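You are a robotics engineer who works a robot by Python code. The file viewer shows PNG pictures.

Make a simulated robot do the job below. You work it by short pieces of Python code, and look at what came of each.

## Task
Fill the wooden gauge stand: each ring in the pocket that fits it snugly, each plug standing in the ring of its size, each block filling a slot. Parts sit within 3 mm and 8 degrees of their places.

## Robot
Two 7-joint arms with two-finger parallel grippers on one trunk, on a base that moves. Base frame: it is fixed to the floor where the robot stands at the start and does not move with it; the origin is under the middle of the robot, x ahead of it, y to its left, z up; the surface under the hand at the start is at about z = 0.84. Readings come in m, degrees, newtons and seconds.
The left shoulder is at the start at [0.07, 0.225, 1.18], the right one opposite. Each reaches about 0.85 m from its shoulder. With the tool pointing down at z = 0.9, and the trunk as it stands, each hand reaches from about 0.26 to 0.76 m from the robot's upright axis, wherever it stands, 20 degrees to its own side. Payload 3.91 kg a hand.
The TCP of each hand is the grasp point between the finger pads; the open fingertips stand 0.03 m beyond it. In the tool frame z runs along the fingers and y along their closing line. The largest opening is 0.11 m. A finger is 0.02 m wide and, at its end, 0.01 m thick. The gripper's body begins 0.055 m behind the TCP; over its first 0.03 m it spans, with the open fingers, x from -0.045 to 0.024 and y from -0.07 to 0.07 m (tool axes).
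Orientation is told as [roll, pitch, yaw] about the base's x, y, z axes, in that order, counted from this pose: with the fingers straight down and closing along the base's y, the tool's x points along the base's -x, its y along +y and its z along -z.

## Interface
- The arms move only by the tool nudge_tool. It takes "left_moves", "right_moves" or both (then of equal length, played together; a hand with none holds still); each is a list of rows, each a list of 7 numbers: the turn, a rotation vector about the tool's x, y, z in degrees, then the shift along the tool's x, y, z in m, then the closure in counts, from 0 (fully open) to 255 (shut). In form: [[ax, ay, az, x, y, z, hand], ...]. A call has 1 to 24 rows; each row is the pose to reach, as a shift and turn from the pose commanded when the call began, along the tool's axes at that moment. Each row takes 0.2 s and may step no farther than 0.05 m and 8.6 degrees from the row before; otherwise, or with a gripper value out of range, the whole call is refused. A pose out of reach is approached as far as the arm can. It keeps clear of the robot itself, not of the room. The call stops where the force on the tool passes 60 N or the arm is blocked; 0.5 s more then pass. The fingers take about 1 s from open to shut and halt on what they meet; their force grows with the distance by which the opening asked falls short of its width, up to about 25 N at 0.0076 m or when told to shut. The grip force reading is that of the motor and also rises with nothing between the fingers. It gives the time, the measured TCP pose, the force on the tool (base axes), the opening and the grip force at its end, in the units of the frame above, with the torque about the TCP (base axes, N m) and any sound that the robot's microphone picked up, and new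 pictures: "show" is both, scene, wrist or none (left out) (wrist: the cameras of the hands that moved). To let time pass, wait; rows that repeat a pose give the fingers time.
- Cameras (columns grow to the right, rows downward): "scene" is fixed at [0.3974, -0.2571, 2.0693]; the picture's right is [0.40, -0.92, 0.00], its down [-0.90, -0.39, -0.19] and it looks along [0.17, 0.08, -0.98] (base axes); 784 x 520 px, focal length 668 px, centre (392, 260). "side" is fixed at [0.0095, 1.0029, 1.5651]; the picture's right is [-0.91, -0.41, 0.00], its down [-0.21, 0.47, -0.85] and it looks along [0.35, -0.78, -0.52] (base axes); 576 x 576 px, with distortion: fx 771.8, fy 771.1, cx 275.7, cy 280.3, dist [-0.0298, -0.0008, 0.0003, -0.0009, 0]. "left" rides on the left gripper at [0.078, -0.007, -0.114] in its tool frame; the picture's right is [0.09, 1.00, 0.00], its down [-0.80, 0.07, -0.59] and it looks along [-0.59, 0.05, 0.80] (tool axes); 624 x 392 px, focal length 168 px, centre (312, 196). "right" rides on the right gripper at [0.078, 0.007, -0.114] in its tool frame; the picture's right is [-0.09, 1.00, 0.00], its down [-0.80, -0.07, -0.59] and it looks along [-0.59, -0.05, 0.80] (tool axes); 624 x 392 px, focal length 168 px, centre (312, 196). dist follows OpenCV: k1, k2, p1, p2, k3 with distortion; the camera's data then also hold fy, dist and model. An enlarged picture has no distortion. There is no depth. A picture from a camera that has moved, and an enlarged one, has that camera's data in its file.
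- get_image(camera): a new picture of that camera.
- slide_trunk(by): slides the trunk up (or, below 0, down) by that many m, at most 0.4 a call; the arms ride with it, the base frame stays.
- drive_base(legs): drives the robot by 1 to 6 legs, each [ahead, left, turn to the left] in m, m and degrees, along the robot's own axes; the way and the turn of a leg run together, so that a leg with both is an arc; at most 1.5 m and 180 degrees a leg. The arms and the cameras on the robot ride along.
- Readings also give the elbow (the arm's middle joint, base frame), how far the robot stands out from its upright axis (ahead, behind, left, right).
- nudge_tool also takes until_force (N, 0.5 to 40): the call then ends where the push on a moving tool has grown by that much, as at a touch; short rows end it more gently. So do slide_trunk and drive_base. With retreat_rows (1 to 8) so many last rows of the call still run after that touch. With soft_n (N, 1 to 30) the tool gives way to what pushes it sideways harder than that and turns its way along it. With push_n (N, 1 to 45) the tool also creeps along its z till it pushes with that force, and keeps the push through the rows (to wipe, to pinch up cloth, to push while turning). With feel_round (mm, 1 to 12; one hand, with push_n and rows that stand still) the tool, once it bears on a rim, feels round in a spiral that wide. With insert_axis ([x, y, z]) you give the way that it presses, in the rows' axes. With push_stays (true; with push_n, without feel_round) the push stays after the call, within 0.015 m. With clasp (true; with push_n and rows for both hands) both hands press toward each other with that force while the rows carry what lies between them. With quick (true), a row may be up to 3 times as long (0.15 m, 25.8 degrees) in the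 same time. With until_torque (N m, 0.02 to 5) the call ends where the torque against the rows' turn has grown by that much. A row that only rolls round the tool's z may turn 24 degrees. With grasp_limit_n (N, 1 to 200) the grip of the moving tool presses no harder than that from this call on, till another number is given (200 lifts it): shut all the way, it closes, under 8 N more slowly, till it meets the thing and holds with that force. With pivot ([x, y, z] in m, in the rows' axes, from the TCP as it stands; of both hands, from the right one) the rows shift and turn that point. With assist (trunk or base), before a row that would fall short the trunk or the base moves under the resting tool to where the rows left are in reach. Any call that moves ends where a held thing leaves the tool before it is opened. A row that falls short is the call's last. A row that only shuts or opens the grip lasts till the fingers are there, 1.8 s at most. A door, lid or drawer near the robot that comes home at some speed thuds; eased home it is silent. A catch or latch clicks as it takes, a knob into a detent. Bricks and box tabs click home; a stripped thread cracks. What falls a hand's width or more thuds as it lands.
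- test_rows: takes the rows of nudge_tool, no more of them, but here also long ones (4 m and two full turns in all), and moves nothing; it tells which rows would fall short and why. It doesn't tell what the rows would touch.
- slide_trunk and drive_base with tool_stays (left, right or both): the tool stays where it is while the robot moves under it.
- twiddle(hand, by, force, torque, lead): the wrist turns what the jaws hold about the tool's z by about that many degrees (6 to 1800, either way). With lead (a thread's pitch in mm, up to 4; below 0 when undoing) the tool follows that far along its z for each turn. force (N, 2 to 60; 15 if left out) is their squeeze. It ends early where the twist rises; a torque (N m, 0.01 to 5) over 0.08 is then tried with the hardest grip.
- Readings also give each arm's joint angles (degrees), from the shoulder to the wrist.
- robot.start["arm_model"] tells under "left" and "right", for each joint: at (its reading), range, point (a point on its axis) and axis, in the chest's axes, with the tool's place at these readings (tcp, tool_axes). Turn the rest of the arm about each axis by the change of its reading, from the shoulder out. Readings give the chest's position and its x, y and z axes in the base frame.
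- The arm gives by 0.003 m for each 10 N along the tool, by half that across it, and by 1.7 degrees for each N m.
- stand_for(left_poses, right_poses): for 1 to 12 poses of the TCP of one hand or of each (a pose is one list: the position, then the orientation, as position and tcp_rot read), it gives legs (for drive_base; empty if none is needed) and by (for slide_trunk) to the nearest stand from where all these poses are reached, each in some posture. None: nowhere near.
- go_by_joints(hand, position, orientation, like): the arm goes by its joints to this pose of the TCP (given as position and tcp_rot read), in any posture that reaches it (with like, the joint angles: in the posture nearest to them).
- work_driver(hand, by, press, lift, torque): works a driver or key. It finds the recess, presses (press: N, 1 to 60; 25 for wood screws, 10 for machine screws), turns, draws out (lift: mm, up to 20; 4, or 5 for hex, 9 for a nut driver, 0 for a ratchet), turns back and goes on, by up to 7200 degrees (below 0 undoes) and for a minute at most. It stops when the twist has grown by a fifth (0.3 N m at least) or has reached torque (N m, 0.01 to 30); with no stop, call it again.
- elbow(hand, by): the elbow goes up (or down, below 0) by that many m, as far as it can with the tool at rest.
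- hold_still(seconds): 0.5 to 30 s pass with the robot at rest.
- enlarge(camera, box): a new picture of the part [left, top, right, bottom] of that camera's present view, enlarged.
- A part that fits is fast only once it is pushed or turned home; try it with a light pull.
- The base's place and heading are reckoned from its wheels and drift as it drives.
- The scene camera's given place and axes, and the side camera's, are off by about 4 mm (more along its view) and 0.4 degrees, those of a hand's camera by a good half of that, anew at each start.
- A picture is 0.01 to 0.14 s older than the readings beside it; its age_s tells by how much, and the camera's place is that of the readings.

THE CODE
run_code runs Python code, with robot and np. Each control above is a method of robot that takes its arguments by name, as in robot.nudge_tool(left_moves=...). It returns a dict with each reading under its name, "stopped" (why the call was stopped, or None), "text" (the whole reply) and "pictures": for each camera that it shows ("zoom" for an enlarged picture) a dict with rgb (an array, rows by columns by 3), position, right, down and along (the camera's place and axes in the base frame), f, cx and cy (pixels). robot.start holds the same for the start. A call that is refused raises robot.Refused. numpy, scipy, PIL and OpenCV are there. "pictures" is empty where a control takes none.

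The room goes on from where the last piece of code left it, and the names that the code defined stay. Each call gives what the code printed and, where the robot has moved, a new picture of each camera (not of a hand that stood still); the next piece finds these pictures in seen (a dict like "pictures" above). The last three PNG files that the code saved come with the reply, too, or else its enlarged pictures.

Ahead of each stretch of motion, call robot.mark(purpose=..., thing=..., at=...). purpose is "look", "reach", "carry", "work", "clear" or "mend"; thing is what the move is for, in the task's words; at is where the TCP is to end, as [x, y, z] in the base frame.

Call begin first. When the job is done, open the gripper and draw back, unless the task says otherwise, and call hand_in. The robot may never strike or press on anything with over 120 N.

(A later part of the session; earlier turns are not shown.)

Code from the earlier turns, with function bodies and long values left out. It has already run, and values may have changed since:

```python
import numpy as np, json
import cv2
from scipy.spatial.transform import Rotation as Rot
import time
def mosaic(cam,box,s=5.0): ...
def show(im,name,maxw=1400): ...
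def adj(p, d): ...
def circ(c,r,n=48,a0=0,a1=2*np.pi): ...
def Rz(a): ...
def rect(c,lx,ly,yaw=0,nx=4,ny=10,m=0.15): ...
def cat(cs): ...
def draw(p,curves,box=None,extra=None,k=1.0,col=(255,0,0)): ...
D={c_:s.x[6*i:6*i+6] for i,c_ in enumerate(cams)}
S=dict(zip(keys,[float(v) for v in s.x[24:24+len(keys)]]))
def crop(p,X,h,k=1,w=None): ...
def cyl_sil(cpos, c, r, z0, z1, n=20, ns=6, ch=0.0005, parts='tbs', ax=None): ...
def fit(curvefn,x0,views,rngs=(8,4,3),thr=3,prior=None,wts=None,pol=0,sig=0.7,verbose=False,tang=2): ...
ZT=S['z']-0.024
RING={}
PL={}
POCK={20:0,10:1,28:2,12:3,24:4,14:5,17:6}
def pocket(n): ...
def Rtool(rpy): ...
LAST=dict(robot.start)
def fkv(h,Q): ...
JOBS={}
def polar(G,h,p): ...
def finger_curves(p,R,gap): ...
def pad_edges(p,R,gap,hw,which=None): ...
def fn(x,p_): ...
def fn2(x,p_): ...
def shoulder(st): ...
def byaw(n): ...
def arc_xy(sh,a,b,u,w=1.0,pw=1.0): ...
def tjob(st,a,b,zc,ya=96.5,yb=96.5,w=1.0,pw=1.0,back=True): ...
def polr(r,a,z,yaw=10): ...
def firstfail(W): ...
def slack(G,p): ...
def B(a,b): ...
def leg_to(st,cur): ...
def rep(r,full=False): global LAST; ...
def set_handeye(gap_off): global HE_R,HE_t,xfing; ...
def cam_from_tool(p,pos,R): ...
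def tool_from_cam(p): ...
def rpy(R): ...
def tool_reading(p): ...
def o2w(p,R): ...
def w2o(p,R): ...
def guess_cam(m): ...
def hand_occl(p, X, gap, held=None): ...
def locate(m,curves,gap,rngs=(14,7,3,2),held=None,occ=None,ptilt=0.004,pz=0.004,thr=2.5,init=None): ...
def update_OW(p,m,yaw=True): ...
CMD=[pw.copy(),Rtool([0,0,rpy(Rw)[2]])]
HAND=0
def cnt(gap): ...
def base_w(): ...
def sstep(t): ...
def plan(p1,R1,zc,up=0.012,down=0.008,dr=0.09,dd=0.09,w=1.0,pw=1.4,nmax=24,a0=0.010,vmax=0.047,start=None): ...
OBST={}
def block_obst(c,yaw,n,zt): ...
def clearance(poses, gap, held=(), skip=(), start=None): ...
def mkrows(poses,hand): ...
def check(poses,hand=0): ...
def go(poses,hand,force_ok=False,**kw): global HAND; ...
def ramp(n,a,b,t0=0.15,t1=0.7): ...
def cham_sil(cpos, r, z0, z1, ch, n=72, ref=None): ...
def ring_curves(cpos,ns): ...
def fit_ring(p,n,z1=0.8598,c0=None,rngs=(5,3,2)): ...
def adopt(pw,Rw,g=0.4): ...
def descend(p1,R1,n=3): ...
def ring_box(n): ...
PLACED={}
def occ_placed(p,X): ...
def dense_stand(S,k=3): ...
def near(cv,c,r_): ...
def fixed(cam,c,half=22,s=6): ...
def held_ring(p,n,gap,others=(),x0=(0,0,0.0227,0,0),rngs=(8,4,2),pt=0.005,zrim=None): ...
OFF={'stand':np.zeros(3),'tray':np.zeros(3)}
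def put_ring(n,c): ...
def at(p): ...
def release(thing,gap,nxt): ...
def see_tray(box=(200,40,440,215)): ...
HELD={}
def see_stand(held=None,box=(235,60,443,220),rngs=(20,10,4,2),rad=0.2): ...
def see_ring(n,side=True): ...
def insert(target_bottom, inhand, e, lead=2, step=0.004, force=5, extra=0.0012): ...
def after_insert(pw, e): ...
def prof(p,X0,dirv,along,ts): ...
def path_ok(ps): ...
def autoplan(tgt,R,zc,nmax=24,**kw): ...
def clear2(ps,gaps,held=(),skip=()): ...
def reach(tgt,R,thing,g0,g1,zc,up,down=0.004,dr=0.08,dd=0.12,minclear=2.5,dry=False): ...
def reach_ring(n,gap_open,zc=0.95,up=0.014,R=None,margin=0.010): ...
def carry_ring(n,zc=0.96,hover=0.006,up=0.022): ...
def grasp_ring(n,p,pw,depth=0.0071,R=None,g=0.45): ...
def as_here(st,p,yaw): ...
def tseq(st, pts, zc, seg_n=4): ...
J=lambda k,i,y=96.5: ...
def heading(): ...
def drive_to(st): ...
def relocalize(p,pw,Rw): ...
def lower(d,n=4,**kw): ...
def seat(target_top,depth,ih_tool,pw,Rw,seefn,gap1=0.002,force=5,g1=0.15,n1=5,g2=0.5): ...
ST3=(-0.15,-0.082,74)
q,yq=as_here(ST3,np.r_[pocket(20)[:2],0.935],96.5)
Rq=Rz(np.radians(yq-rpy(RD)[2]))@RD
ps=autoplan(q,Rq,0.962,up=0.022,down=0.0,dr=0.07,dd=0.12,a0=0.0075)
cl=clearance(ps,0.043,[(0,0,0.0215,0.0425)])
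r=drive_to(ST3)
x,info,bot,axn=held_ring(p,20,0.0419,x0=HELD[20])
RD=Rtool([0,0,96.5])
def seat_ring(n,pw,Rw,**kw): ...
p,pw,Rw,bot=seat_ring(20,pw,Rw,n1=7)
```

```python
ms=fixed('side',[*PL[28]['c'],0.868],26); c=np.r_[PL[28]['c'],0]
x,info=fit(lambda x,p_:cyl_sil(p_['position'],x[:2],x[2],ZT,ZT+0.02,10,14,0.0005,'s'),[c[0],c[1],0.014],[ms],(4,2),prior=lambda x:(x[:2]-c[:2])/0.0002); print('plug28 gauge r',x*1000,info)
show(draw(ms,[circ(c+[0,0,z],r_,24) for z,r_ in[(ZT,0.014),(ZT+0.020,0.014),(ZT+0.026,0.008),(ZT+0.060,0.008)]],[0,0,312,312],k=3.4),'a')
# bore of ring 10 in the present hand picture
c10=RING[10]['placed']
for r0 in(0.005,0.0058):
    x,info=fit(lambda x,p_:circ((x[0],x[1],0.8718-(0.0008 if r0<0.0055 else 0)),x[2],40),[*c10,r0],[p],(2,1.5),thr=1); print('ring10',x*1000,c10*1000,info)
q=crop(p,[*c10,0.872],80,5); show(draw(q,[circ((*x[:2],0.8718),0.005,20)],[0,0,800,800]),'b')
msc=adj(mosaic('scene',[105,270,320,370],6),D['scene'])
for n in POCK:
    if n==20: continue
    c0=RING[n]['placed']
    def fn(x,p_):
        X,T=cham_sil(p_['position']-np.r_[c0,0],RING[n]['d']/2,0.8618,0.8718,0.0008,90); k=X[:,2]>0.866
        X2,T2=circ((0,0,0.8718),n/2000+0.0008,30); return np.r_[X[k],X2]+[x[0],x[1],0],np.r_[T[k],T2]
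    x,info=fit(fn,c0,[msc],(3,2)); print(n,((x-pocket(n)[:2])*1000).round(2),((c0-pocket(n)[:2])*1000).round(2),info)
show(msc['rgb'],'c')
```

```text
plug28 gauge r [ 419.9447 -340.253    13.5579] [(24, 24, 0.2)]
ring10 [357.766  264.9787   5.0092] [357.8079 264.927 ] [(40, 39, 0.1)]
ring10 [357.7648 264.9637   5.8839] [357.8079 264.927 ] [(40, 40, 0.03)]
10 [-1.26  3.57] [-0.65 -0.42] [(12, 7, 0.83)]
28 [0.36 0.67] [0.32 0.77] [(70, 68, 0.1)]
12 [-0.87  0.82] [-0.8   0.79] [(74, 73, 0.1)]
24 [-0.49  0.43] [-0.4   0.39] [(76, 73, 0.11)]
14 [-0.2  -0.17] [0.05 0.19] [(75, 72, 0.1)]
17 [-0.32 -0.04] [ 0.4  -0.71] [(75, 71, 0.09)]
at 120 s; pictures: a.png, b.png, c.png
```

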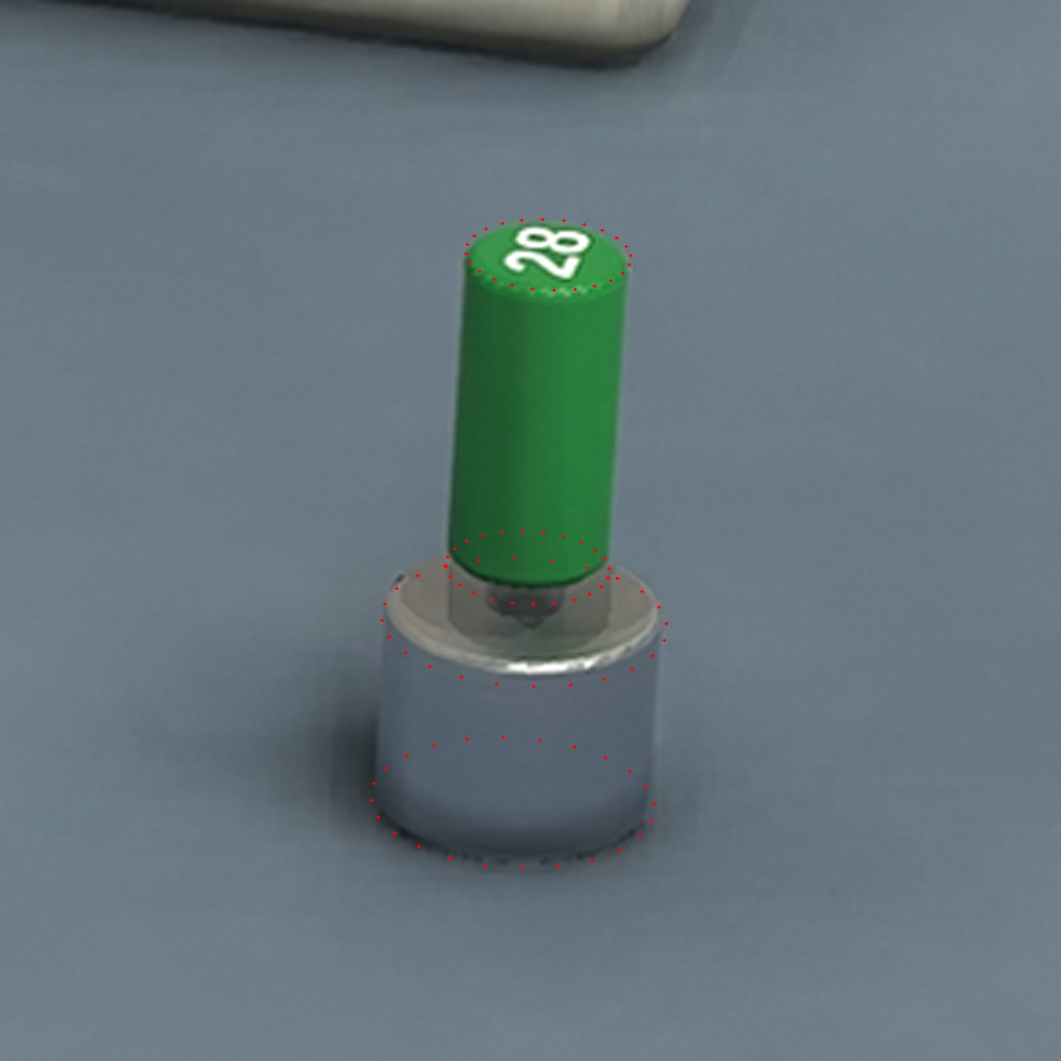

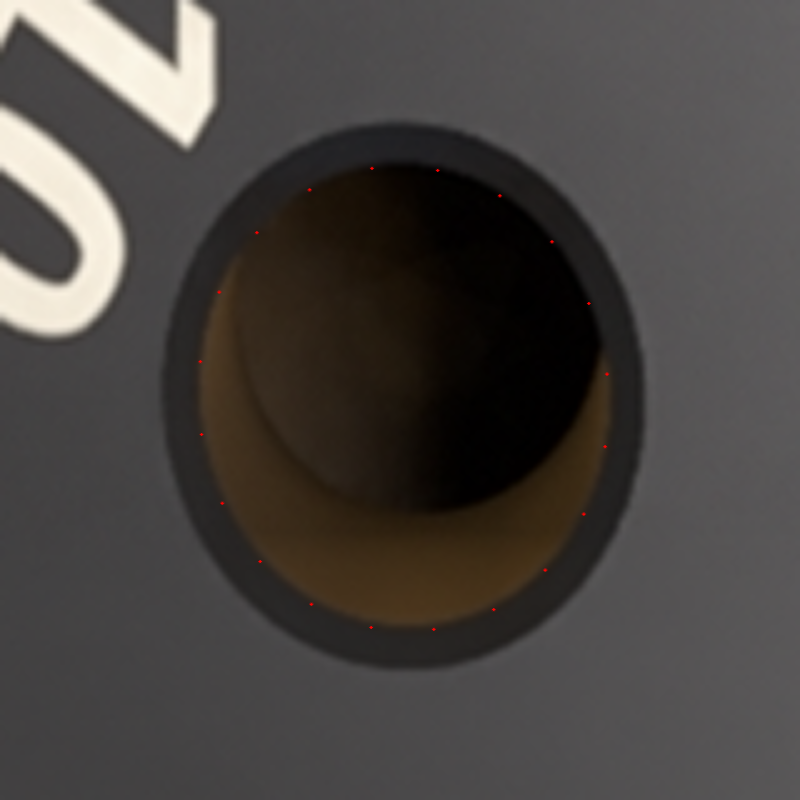

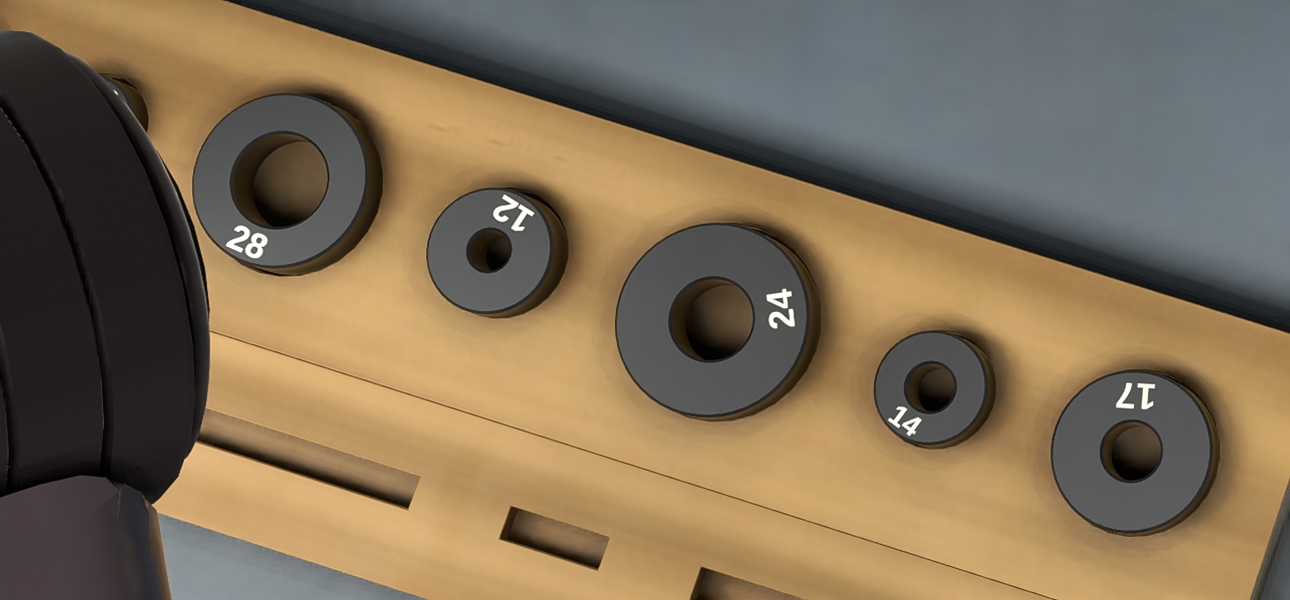

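```python
for n,d in{28:(0.36,0.67),12:(-0.87,0.82),24:(-0.49,0.43),14:(-0.2,-0.17),17:(-0.32,-0.04)}.items(): put_ring(n,pocket(n)[:2]+np.array(d)/1000)
INRACK=set(PL)
def plug_curves(cpos,ns): return cat([cyl_sil(cpos,PL[n]['c'],0.00795,0.867,0.8980,30,14,0.001,'ts') for n in ns])
def rack_curve(): return cat(rect((S['rx'],S['ry'],S['rz']),S['rW'],S['rL'],S['ryaw'],20,130,0.02))
def see_rack(n,box=(250,70,375,215)):
    m=mosaic('right',box,5); g=cam_from_tool(m,*o2w(*tool_reading(m))); gap=LAST['right_finger_gap']
    cv=cat([plug_curves(g['position'],INRACK)]+([rack_curve()] if n!=28 else []))
    p,info=locate(m,cv,gap,(20,10,5,2),init=g,ptilt=0.0015,pz=0.0015)
    pw,Rw=tool_from_cam(p); print('fit',info,'W',pw,rpy(Rw).round(2),'W-cmd',((pw-CMD[0])*1000).round(2),'W-reading',((pw-o2w(*tool_reading(m))[0])*1000).round(2))
    x,info=fit(lambda x,p_:cyl_sil(p_['position'],x[:2],0.00795,0.867,x[2],40,20,0.001,'ts'),[*PL[n]['c'],0.898],[p],(6,3,2),wts=(-0.5,1,-0.5),thr=1.5,prior=lambda x:(x[2:]-0.898)/0.0003)
    print('plug',x,((x[:2]-PL[n]['c'])*1000).round(2),info)
    show(draw(p,[cv],[0,0,m['rgb'].shape[1],m['rgb'].shape[0]]),'a')
    return p,pw,Rw,x
def reach_plug(n,g0,zc=0.965,up=0.016):
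    return reach(np.r_[PL[n]['c'],0.938]-OFF['tray'],RD,'plug %d'%n,g0,0.032,zc,up,down=0.004,dr=0.07,dd=0.09)
OFF['tray']=np.array([0.0003,0.0,0.0])
r=reach_plug(14,0.054)
p,pw,Rw,xp=see_rack(14)
```

```text
w 0.0 1 rows 14 a 0.01 L 0.45
[('r20', 4.2), ('p14', 10.0), ('r10', 33.3), ('p24', 40.2)]
15 rows 4.0 s t 123.7 stop: None pos [0.5975, -0.0005, 0.9392] [0.0, -0.2, 95.6] F [-0.1, 0.1, -0.3] T [0.01, 0.0, 0.01] gap 0.032 0.0 q [-2.3, 116.4, -42.8, 80.3, -48.2, 33.0, 61.0] chest [-0.1405, -0.0746, 1.2208] {"right joints allow a turn about the tool's z of": [130.0, -300.0]}
fit (162, 142, 0.23) W [0.5888 0.0062 0.9373] [-0.22 -0.11 96.37] W-cmd [ 1.99  0.27 -0.67] W-reading [ 1.51 -0.62 -0.76]
plug [0.587  0.0062 0.8976] [-0.1   0.24] [(80, 78, 0.19)]
at 124 s; pictures: scene, right, side, a.png
```

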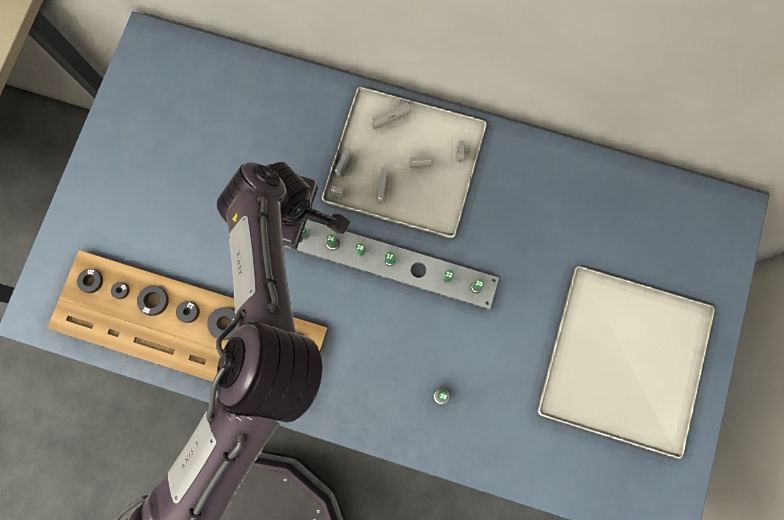

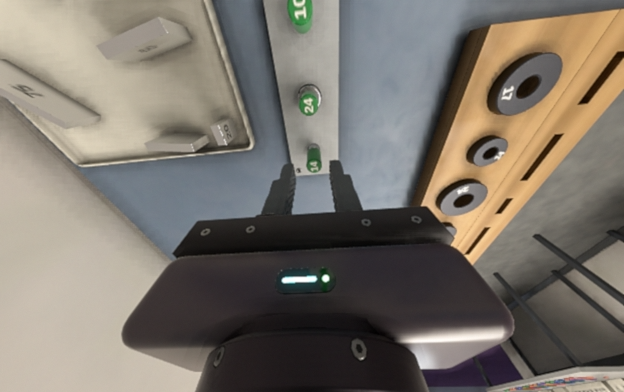

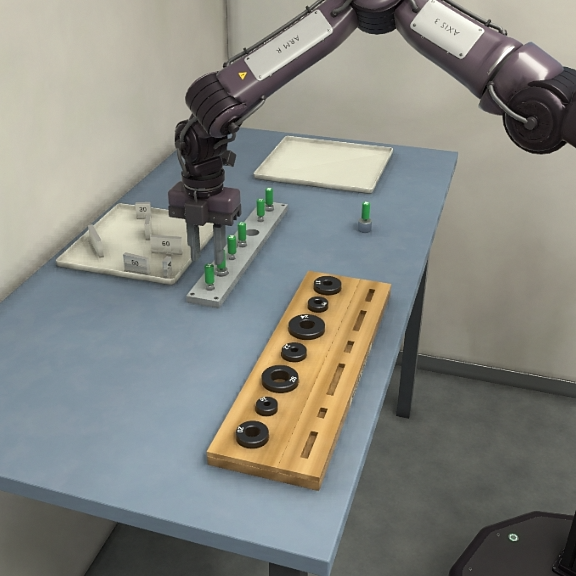

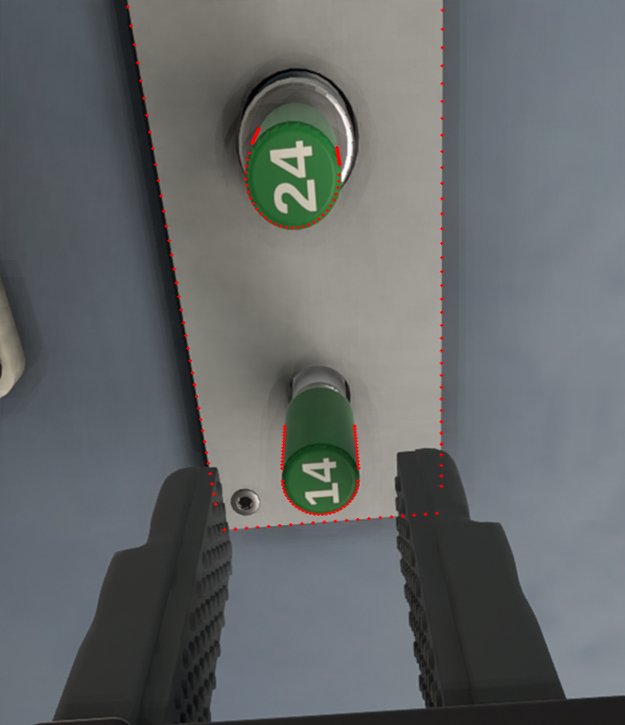

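```python
HP={}
def held_plug(p,n,gap,others=(),x0=(0,0,0.064,0,0),rngs=(8,4,2),pz=0.001,pt=0.01,zrim=None):
    # x: bottom centre in the tool frame, tilts about tool x,y
    pos,R=tool_from_cam(p); F=np.diag([1.,-1,-1]); rg=n/2000-0.00035
    def frame(x): return pos+R@np.array(x[:3]),R@Rot.from_rotvec([x[3],x[4],0]).as_matrix()@F
    o,Rr_=frame(x0); LC={}
    for v in (p,*others):
        cl=(v['position']-o)@Rr_; cs=[]
        X,T=cham_sil(cl,rg,0,0.022,0.0009,60); k=X[:,2]<0.01; cs.append((X[k],T[k]))
        X,T=cyl_sil(cl,(0,0),rg,0.001,0.014 if v is p else 0.021,10,12,0.001,'s'); cs.append((X,T))
        X,T=cham_sil(cl,0.00795,0.028,0.060,0.001,60); k=(X[:,2]>0.05)&(np.abs(X[:,1])<0.0062); cs.append((X[k],T[k]))
        Xs,Ts=cat(cs); Xw=Xs@Rr_.T+o
        keep=np.ones(len(Xs),bool)
        if v is p and n>=20: keep&=~hand_occl(p,Xw,gap+0.003)|(Xs[:,2]>0.05)
        if zrim is not None: keep&=Xw[:,2]>zrim+0.0005
        LC[id(v)]=(Xs[keep],Ts[keep])
    def fn(x,p_): o,Rr_=frame(x); Xs,Ts=LC[id(p_)]; return Xs@Rr_.T+o,Ts@Rr_.T
    pri=lambda x:np.r_[(x[2]-x0[2])/pz,x[3]/0.004,x[4]/pt]
    x,info=fit(fn,x0,[p],rngs,thr=2,prior=pri)
    if others: x,info=fit(fn,x,[p,*others],(3,2),thr=2,prior=pri)
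    held_plug.curves=[fn(x,v) for v in(p,*others)]; o,Rr_=frame(x)
    return x,info,o,Rr_[:,2]
def grasp_plug(n,pw,xp,g=0.45):
    e=g*(pw-CMD[0])+(1-g)*OFF['tray']; tgt=np.r_[xp[:2],0.902]-e
    assert np.linalg.norm(xp[:2]-pw[:2])<0.006
    ps=descend(tgt,RD,4); print(clearance(ps,LAST['right_finger_gap']))
    robot.mark(purpose='reach',thing='plug %d'%n,at=at(tgt))
    r=go(ps+[ps[-1]],[HAND]*4+[255]); gap=r['right_finger_gap']
    assert abs(gap-0.015)<0.002 and r['right_grasp_force']>15
    INRACK.discard(n); OBST.pop('p%d'%n,None)
    m=mosaic('right',[262,130,366,205],6); g_=cam_from_tool(m,tgt+e,RD)
    # handle top only: the rest stands in the rack
    x,info=fit(lambda x,p_:cyl_sil(p_['position'],x[:2],0.00795,0.867,x[2],60,20,0.001,'t'),[*xp[:2],0.898],[g_],(10,5,2),wts=(-0.5,1,-0.5),thr=1.5,prior=lambda x:(x[2:]-0.898)/0.0005)
    ih=RD.T@(x-[0,0,0.060]-(tgt+e)); print('in hand',(ih*1000).round(2),info); HP[n]=np.r_[ih,0,0]
    OFF['tray']=e.copy()
def ring_mouth(n): return np.r_[RING[n]['placed'],0.8718]
def carry_plug(n,zc=0.985,hover=0.006,up=0.024):
    x=HP[n]; tgt=ring_mouth(n)+[0,0,hover]-RD@x[:3]-OFF['stand']
    ps=autoplan(tgt,RD,zc,up=up,down=0.008,dr=0.07,dd=0.07,a0=0.0075); cl=clearance(ps,0.016,[(0,0,n/2000,x[2]),(0,0,0.008,x[2]-0.028)],skip=['r%d'%n]); print(cl); assert cl[0][1]>8
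    robot.mark(purpose='carry',thing='plug %d'%n,at=at(tgt-[0,0,hover+0.018]))
    return go(ps,255)
def plug_box(n): r_=max(n/2000,0.008)+0.001; return [((-r_,-r_,0.04),(r_,r_,0.066)),((-0.009,-0.009,0.0),(0.009,0.009,0.04))]
def see_plug(n,side=True):
    p,pw,Rw=see_stand(plug_box(n)); gap=LAST['right_finger_gap']
    oth=(fixed('side',pw-[0,0,0.04],34),) if side else ()
    x,info,bot,axn=held_plug(p,n,gap,oth,x0=HP[n]); HP[n]=x
    print('in hand',(x[:3]*1000).round(2),np.degrees(x[3:]).round(2),info,'axis',np.degrees(axn[:2]).round(2),'off',((bot-ring_mouth(n))*1000).round(2))
    q=crop(p,bot+[0,0,0.02],200,2.2,140); ims=[draw(q,[held_plug.curves[0],circ(ring_mouth(n),n/2000+0.0009,30)],[0,0,616,880])]
    if side: ims.append(cv2.resize(draw(oth[0],[held_plug.curves[1],circ(ring_mouth(n),n/2000+0.0009,30)],[0,0,408,408],k=2.157),(880,880)))
    show(np.hstack(ims),'a',1500)
    return p,pw,Rw,bot
grasp_plug(14,pw,xp)
r=carry_plug(14,zc=0.975)
p,pw,Rw,bot=see_plug(14)
```

```text
[('p14', 6.4), ('p24', 36.1), ('b20', 60.1)]
5 rows 2.8 s t 126.5 stop: None pos [0.5958, -0.0028, 0.9025] [0.1, -0.1, 95.6] F [0.7, -0.4, 0.3] T [0.0, -0.01, -0.01] gap 0.0151 25.1 q [-4.7, 111.9, -41.9, 78.7, -46.7, 29.8, 60.9] chest [-0.1403, -0.0746, 1.2208] {"right joints allow a turn about the tool's z of": [120.0, -300.0]}
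in hand [-1.75  0.01 63.75] [(60, 58, 0.18)]
w 0.0 1 rows 12 a 0.0075 L 0.263
[('r17', 30.0), ('p24', 33.7), ('r24', 34.4)]
12 rows 2.9 s t 129.4 stop: None pos [0.3973, -0.0101, 0.9446] [0.1, -0.2, 95.6] F [0.7, 0.5, -0.7] T [-0.02, 0.02, -0.02] gap 0.0151 25.1 q [23.5, 132.6, -60.4, 128.1, -44.3, 14.3, 81.2] chest [-0.14, -0.0762, 1.2224] {"right joints allow a turn about the tool's z of": [90.0, -260.0]}
fit (261, 239, 0.12) [0.21 0.14 0.05] W [ 0.3897 -0.0049  0.9424] [ 0.05 -0.15 96.41] W-cmd [ 1.32 -0.93  0.24] W-reading [ 1.69  0.1  -0.37]
in hand [-1.04  0.11 63.3 ] [-0.26  0.22] [(69, 67, 0.18), (47, 34, 0.33)] axis [0.3 0.1] off [ 0.76 -1.54  7.33]
at 129 s; pictures: scene, right, side, a.png
```

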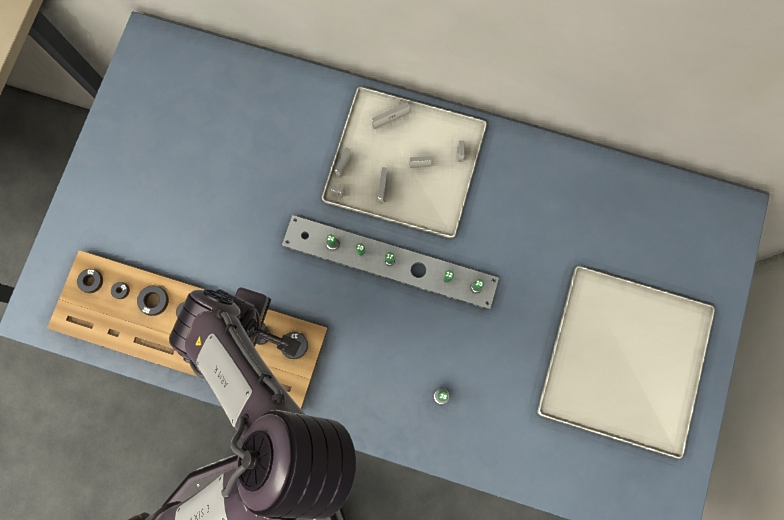

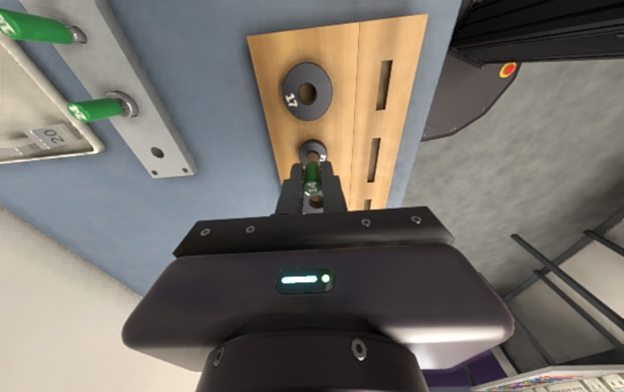

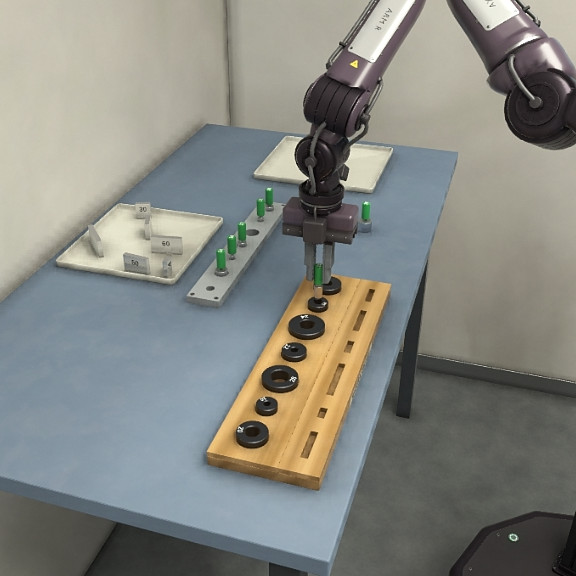

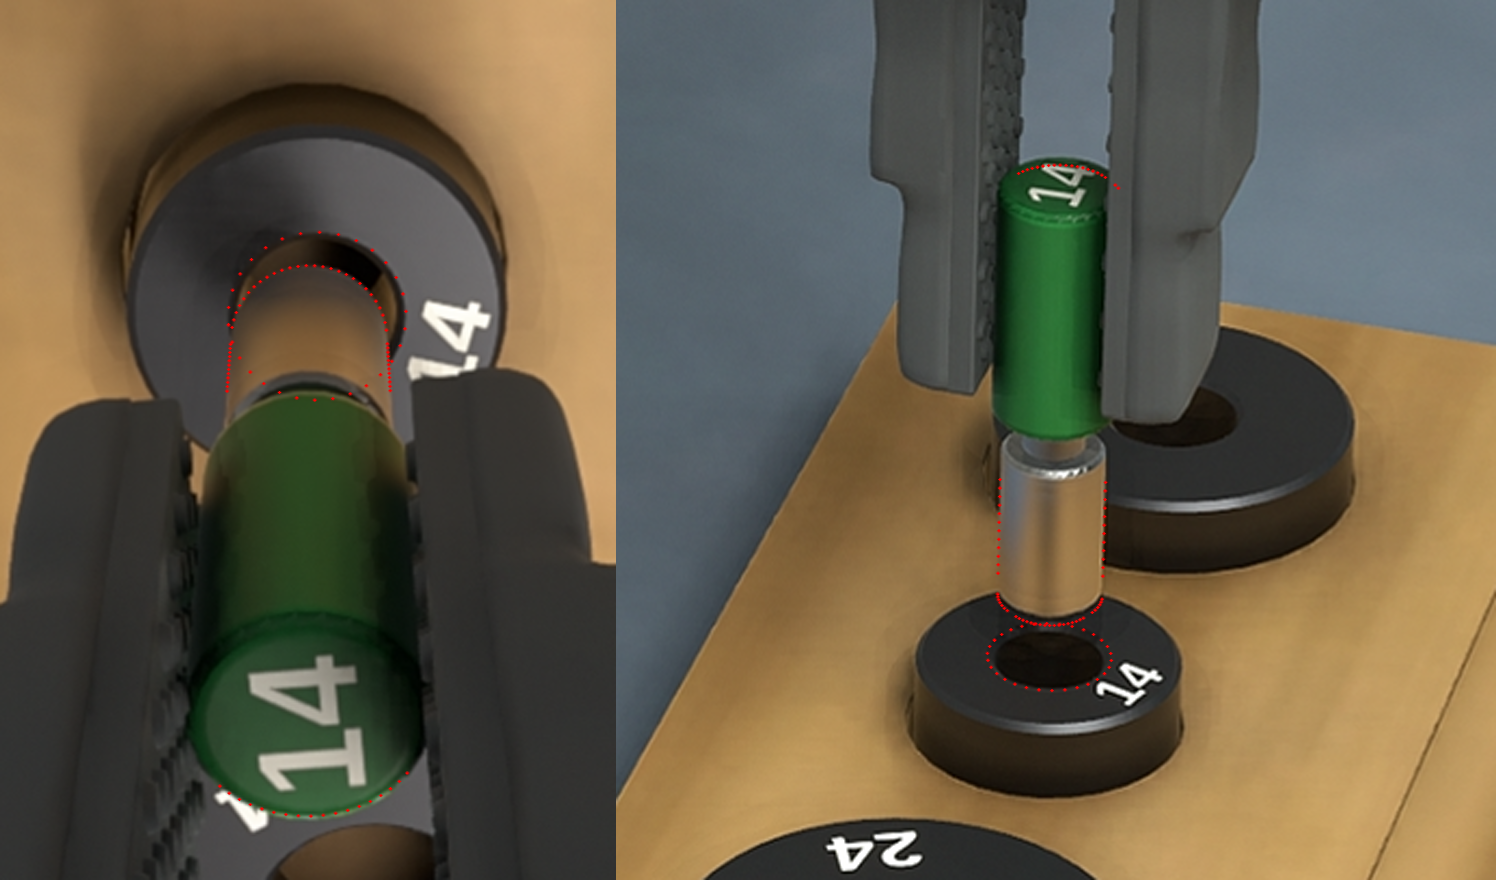

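```python
ms=fixed('side',pw-[0,0,0.04],34)
pos,R=tool_from_cam(p); F=np.diag([1.,-1,-1]); n=14
def plug_model(x,v,sh,keepfn=None):
    L,rg,chb,cht=sh
    o=pos+R@np.array(x[:3]); Rr_=R@Rot.from_rotvec([x[3],x[4],0]).as_matrix()@F
    cl=(v['position']-(pos+R@[0,0,0.063]))@(R@F); cs=[]
    X,T=cham_sil(cl,1*rg,0,0.022,chb,60); X0,_=cham_sil(cl,0.00665,0,0.022,0.001,60); k=X0[:,2]<0.01; cs.append((X[k],T[k]))
    cs.append(cyl_sil(cl,(0,0),rg,0.002,0.014 if v is p else 0.021,10,12,0.001,'s'))
    X,T=cham_sil(cl,0.00795,0.028,L,cht,60); X0,_=cham_sil(cl,0.00795,0.028,0.06,0.001,60); k=(X0[:,2]>0.05)&(np.abs(X0[:,1])<0.0062); cs.append((X[k],T[k]))
    if v is p: cs.append(circ((0,0,L),0.00795-cht,40))
    Xs,Ts=cat(cs); return Xs@Rr_.T+o,Ts@Rr_.T
x,info=fit(lambda x,v:plug_model(x[:5],v,x[5:]),[*HP[14],0.060,0.00665,0.001,0.001],[p,ms],(6,4,2),thr=2,prior=lambda x:np.r_[x[3]/0.005,x[4]/0.02,(x[5:]-[0.06,0.00665,0.001,0.001])/[0.002,0.0003,0.0005,0.0005]])
print(x*1000,info,fit.sd*1000)
q=crop(p,bot+[0,0,0.02],200,2.2,140)
show(np.hstack([draw(q,[plug_model(x[:5],p,x[5:])],[0,0,616,880]),cv2.resize(draw(ms,[plug_model(x[:5],ms,x[5:])],[120,50,290,340],k=3.04),(516,880)),cv2.resize(ms['rgb'][230:330,160:260],(880,880),interpolation=cv2.INTER_CUBIC)]),'a',2100)
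```

```text
[-0.6372  0.1121 62.0889 -6.0525  2.6446 59.5534  6.6111  0.6412  0.9304] [(99, 77, 0.41), (69, 69, 0.26)] [0.045  0.0231 0.2513 0.7674 1.0969 0.2546 0.0226 0.3019 0.0277]
at 129 s; pictures: none, as the robot has not moved
```

View /workdir/runs/start0/a.png

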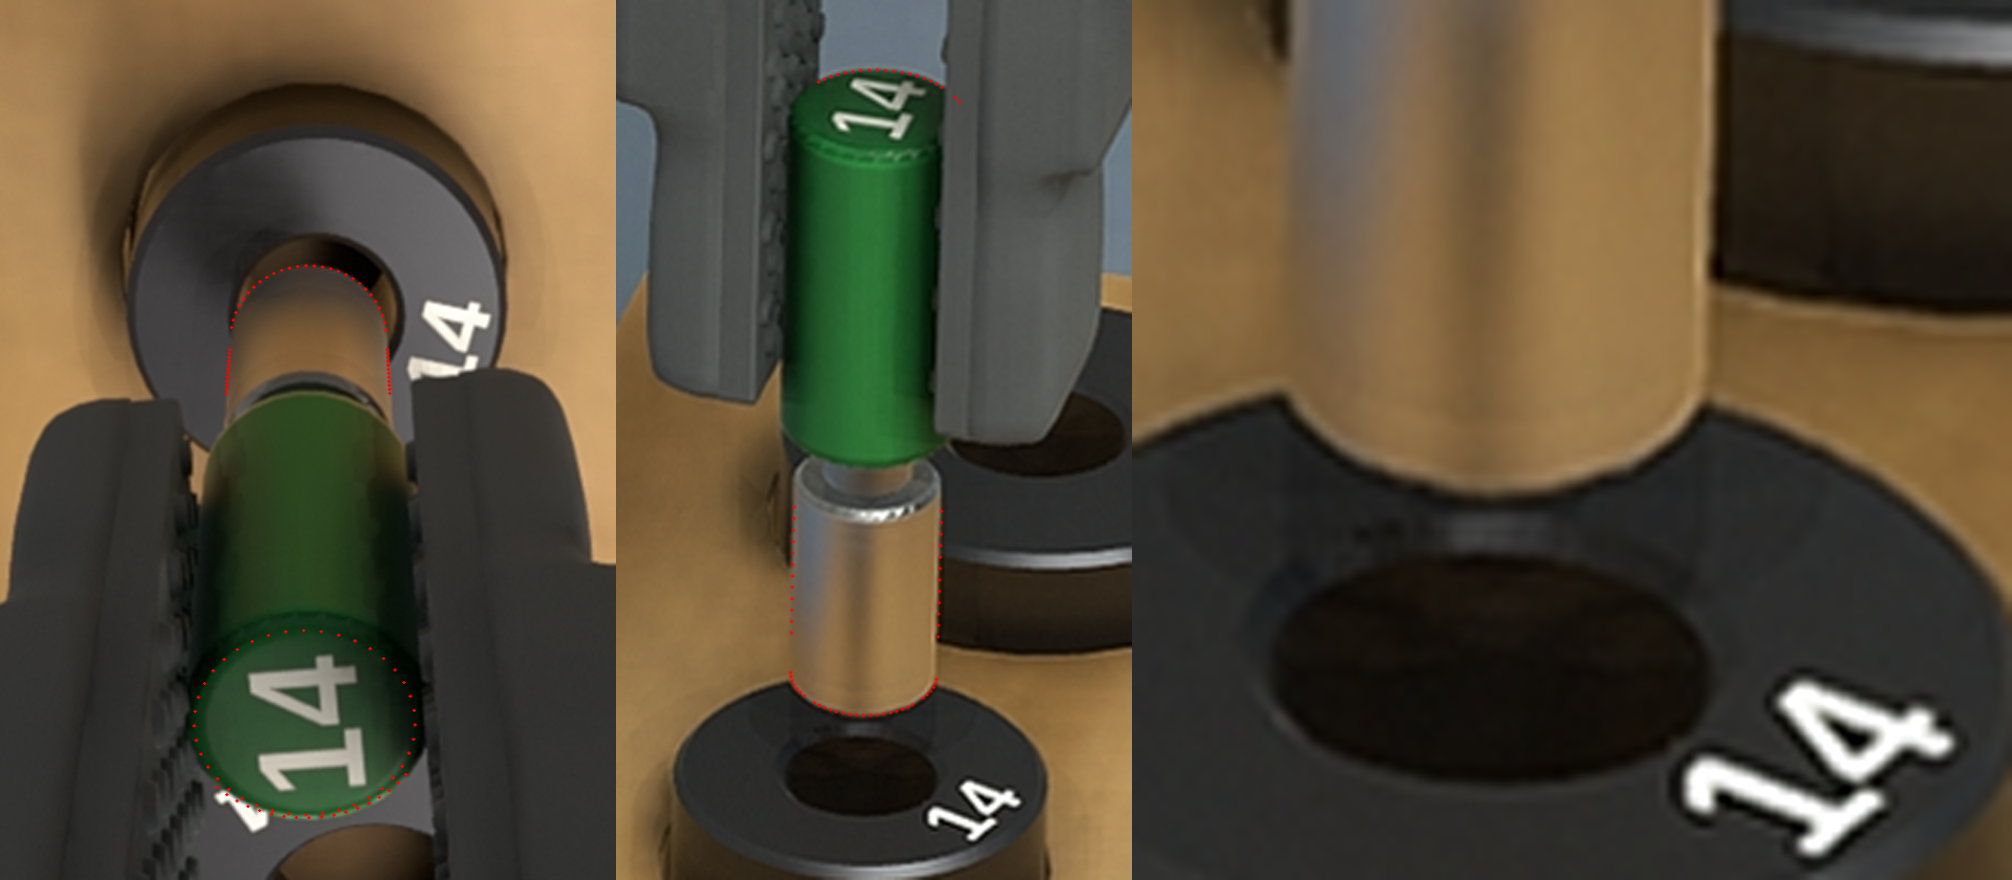

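```python
def held_plug(p,n,gap,others=(),x0=(0,0,0.063,0,0),pz=0.0012,pt=0.01):
    pos,R=tool_from_cam(p); F=np.diag([1.,-1,-1]); rg=n/2000-0.0004
    def frame(x): return pos+R@np.array(x[:3]),R@Rot.from_rotvec([x[3],x[4],0]).as_matrix()@F
    o,Rr_=frame(x0); LC={}
    for v in (p,*others):
        cl=(v['position']-o)@Rr_; cs=[]
        X,T=cham_sil(cl,rg,0,0.022,0.00105,70); k=X[:,2]<0.01; cs.append((X[k],T[k]))
        cs.append(cyl_sil(cl,(0,0),rg,0.002,(0.014 if n<18 else 0.006) if v is p else 0.021,10,12 if (n<18 or v is not p) else 4,0.001,'s'))
        X,T=cham_sil(cl,0.00795,0.028,0.060,0.00093,70); k=(X[:,2]>0.05)&(np.abs(X[:,1])<0.0055); cs.append((X[k],T[k]))
        Xs,Ts=cat(cs); Xw=Xs@Rr_.T+o; keep=np.ones(len(Xs),bool)
        if v is p and n>=18: keep&=~hand_occl(p,Xw,gap+0.003)|(Xs[:,2]>0.05)
        LC[id(v)]=(Xs[keep],Ts[keep])
    def fn(x,p_): o,Rr_=frame(x); Xs,Ts=LC[id(p_)]; return Xs@Rr_.T+o,Ts@Rr_.T
    pri=lambda x:np.r_[(x[2]-x0[2])/pz,x[3]/0.004,x[4]/pt]
    x,info=fit(fn,x0,[p,*others],(8,5,3,2),thr=2,prior=pri)
    held_plug.curves=[fn(x,v) for v in(p,*others)]; o,Rr_=frame(x)
    return x,info,o,Rr_[:,2]
x,info,bot,axn=held_plug(p,14,0.015,(ms,),x0=(-0.0006,0.0001,0.0625,0,0)); HP[14]=x; print(x*1000,info,(bot-ring_mouth(14))*1000)
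def put_plug(n,c):
    PL[n]['placed']=np.array(c[:2]); OBST['p%d'%n]=[(c[0],c[1],0.008,0.914),(c[0],c[1],n/2000,0.876)]; PLACED['p%d'%n]=[(c[0],c[1],0.008,0.872,0.914)]
def seat_plug(n,pw,Rw,**kw):
    p,pw,Rw,bot=seat(ring_mouth(n),0.018,HP[n][:3],pw,Rw,lambda:see_stand(plug_box(n),rngs=(12,6,3,2)),**kw)
    ms=fixed('side',bot+[0,0,0.03],34)
    show(np.hstack([crop(p,bot+[0,0,0.03],200,2,140)['rgb'],cv2.resize(ms['rgb'],(800,800),interpolation=cv2.INTER_CUBIC)]),'a')
    if bot[2]-0.8718<-0.0168: put_plug(n,bot)
    else: raise RuntimeError('not seated')
    return p,pw,Rw,bot
p,pw,Rw,bot=seat_plug(14,pw,Rw,g1=0.5)
```

```text
[-0.6227  0.096  62.5197 -4.4788  0.1987] [(74, 71, 0.26), (76, 76, 0.39)] [ 0.8282 -1.9598  8.1097]
5 rows 1.1 s t 130.5 stop: None pos [0.3973, -0.0091, 0.9378] [0.1, -0.1, 95.6] F [0.7, -0.4, -0.9] T [0.02, 0.01, 0.0] gap 0.0151 24.8 q [23.1, 131.5, -60.5, 127.9, -44.1, 13.4, 81.4] chest [-0.14, -0.0762, 1.2224] {"right joints allow a turn about the tool's z of": [90.0, -260.0]}
fit (259, 217, 0.12) [0.19 0.13 0.05] W [ 0.3887 -0.0033  0.9366] [ 0.01 -0.14 96.42] W-cmd [ 0.78 -0.78  0.05] W-reading [ 1.23 -0.03 -0.17]
at rim off [-0.07 -0.36  2.25]
8 rows 2.2 s t 132.7 stop: stopped in row 8 (right hand): the force on the tool changed by as much as was asked; the commanded pose now lies on the row's line, as far along as the tool got pos [0.3971, -0.0083, 0.9184] [0.1, -0.1, 95.6] F [0.4, -0.5, 0.0] T [0.0, -0.01, 0.03] gap 0.0151 25.2 q [22.0, 128.4, -62.0, 126.7, -42.8, 10.6, 81.2] chest [-0.14, -0.0762, 1.2224] {"right joints allow a turn about the tool's z of": [90.0, -260.0], 'stopped in row 8 (right hand)': "the force on the tool changed by as much as was asked; the commanded pose now lies on the row's line, as far along as the tool got"}
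fit (248, 200, 0.12) [0.15 0.1  0.04] W [ 0.3884 -0.003   0.9169] [ 0.01 -0.1  96.41] W-cmd [ 0.45 -0.69  1.84] W-reading [ 0.82 -0.91  0.37]
seated off [ -0.39  -0.12 -17.41]
at 133 s; pictures: scene, right, side, a.png
```

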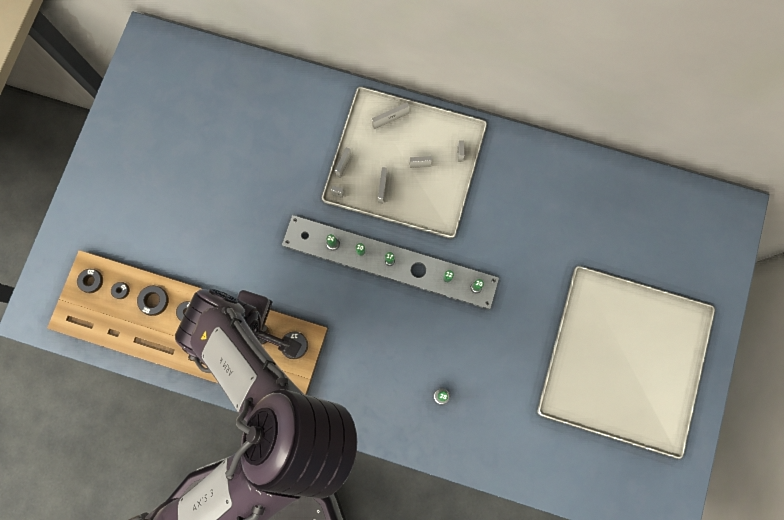

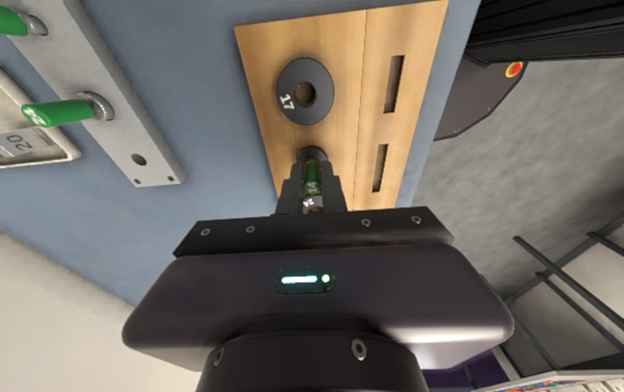

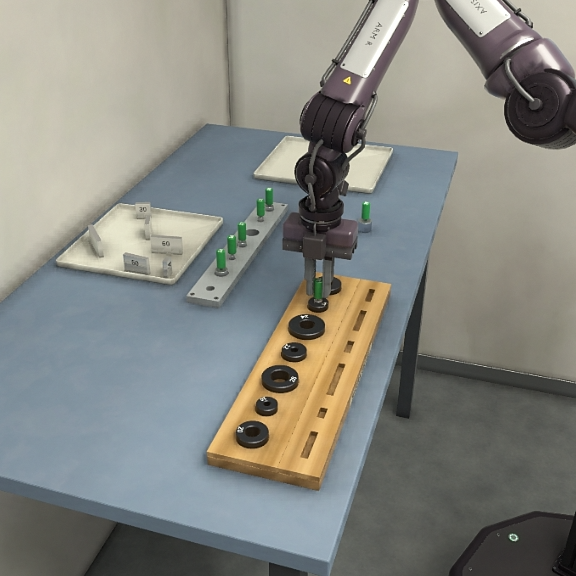

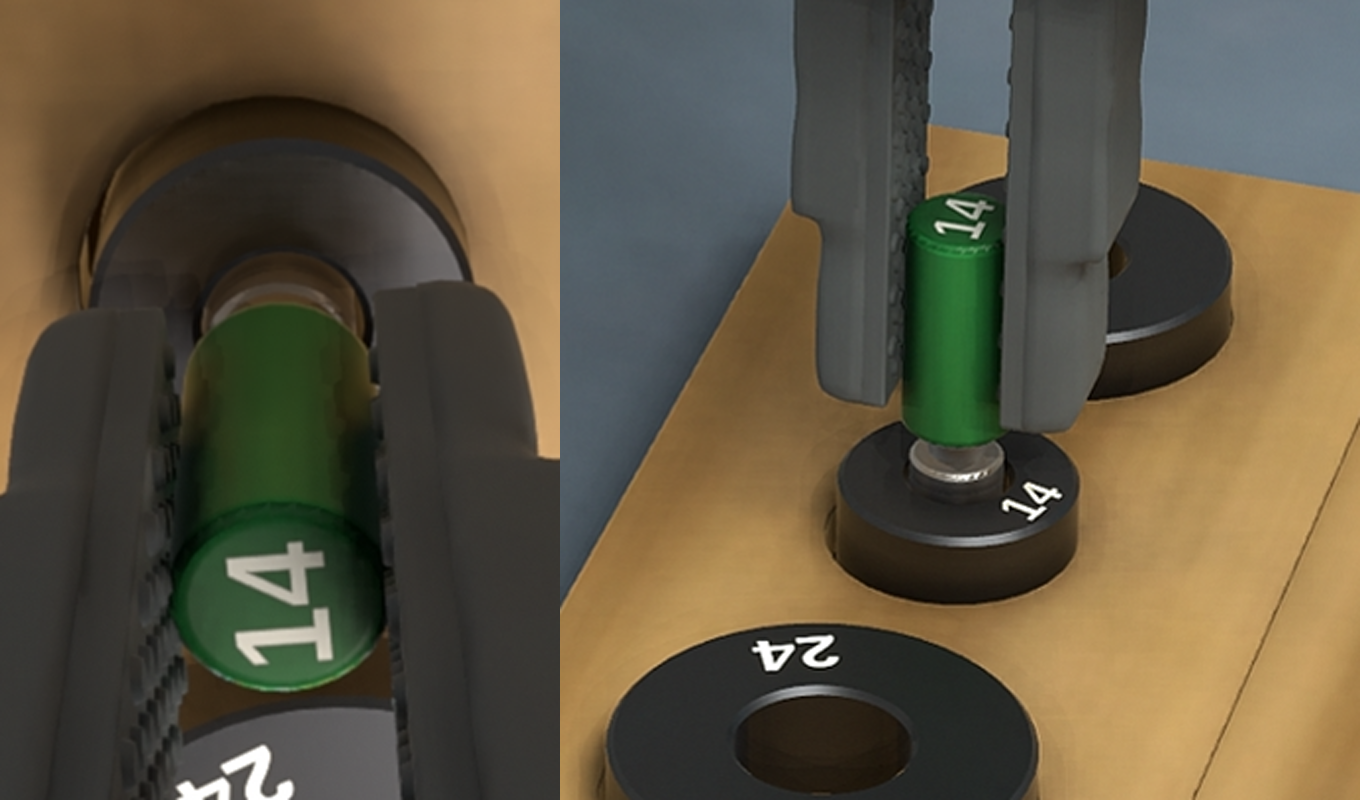

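```python
def reach_plug(n,g0=0.030,zc=0.968,up=0.033):
    return reach(np.r_[PL[n]['c'],0.938]-OFF['tray'],RD,'plug %d'%n,g0,0.032,zc,up,down=0.004,dr=0.05,dd=0.08)
OFF['tray']=np.array([0.001,-0.0008,-0.0012])
r=reach_plug(24)
p,pw,Rw,xp=see_rack(24)
grasp_plug(24,pw,xp)
r=carry_plug(24,zc=0.985)
p,pw,Rw,bot=see_plug(24)
```

```text
w 0.0 1 rows 11 a 0.01 L 0.261
[('p14', 5.2), ('p24', 11.2), ('r14', 14.9), ('r17', 31.0)]
12 rows 3.3 s t 136.0 stop: None pos [0.6001, -0.0567, 0.9414] [0.1, 0.0, 95.7] F [0.9, 0.4, 0.7] T [-0.04, 0.02, 0.0] gap 0.0307 0.0 q [8.0, 118.1, -56.6, 81.5, -45.9, 34.0, 56.5] chest [-0.1393, -0.0758, 1.2215] {"right joints allow a turn about the tool's z of": [130.0, -300.0]}
fit (173, 152, 0.25) W [ 0.592  -0.0491  0.9394] [ 0.07 -0.03 96.6 ] W-cmd [-0.34 -1.19  0.22] W-reading [1.48 0.46 1.15]
plug [ 0.5933 -0.0488  0.8978] [-0.03 -0.04] [(80, 80, 0.26)]
[('p24', 6.0), ('p10', 40.5), ('b20', 58.2)]
5 rows 2.0 s t 138.0 stop: None pos [0.6014, -0.0564, 0.9046] [0.1, 0.0, 95.7] F [1.6, 0.7, 1.4] T [0.01, 0.01, -0.02] gap 0.015 25.0 q [7.2, 113.4, -57.5, 79.4, -43.8, 31.0, 56.6] chest [-0.1392, -0.0757, 1.2215] {"right joints allow a turn about the tool's z of": [130.0, -290.0]}
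in hand [-1.12  0.02 64.79] [(60, 56, 0.13)]
w 0.0 1 rows 13 a 0.0075 L 0.319
[('r14', 32.9), ('p14', 34.1), ('p10', 36.0)]
13 rows 3.0 s t 141.0 stop: None pos [0.3913, 0.0615, 0.9421] [0.1, 0.0, 95.7] F [0.8, -0.3, -0.4] T [-0.01, -0.02, 0.01] gap 0.0149 25.3 q [15.5, 122.3, -42.7, 124.3, -53.0, 12.8, 89.8] chest [-0.1398, -0.0754, 1.2217] {"right joints allow a turn about the tool's z of": [80.0, -270.0]}
fit (270, 256, 0.12) [0.2  0.13 0.05] W [0.381  0.0657 0.9405] [-0.05 -0.02 96.55] W-cmd [ 0.86  0.16 -2.02] W-reading [ 1.72 -0.22  0.42]
in hand [-0.85  0.06 64.48] [-0.15 -0.07] [(56, 45, 0.18), (75, 75, 0.14)] axis [ 0.1  -0.07] off [0.3  0.57 4.25]
at 141 s; pictures: scene, right, side, a.png
```

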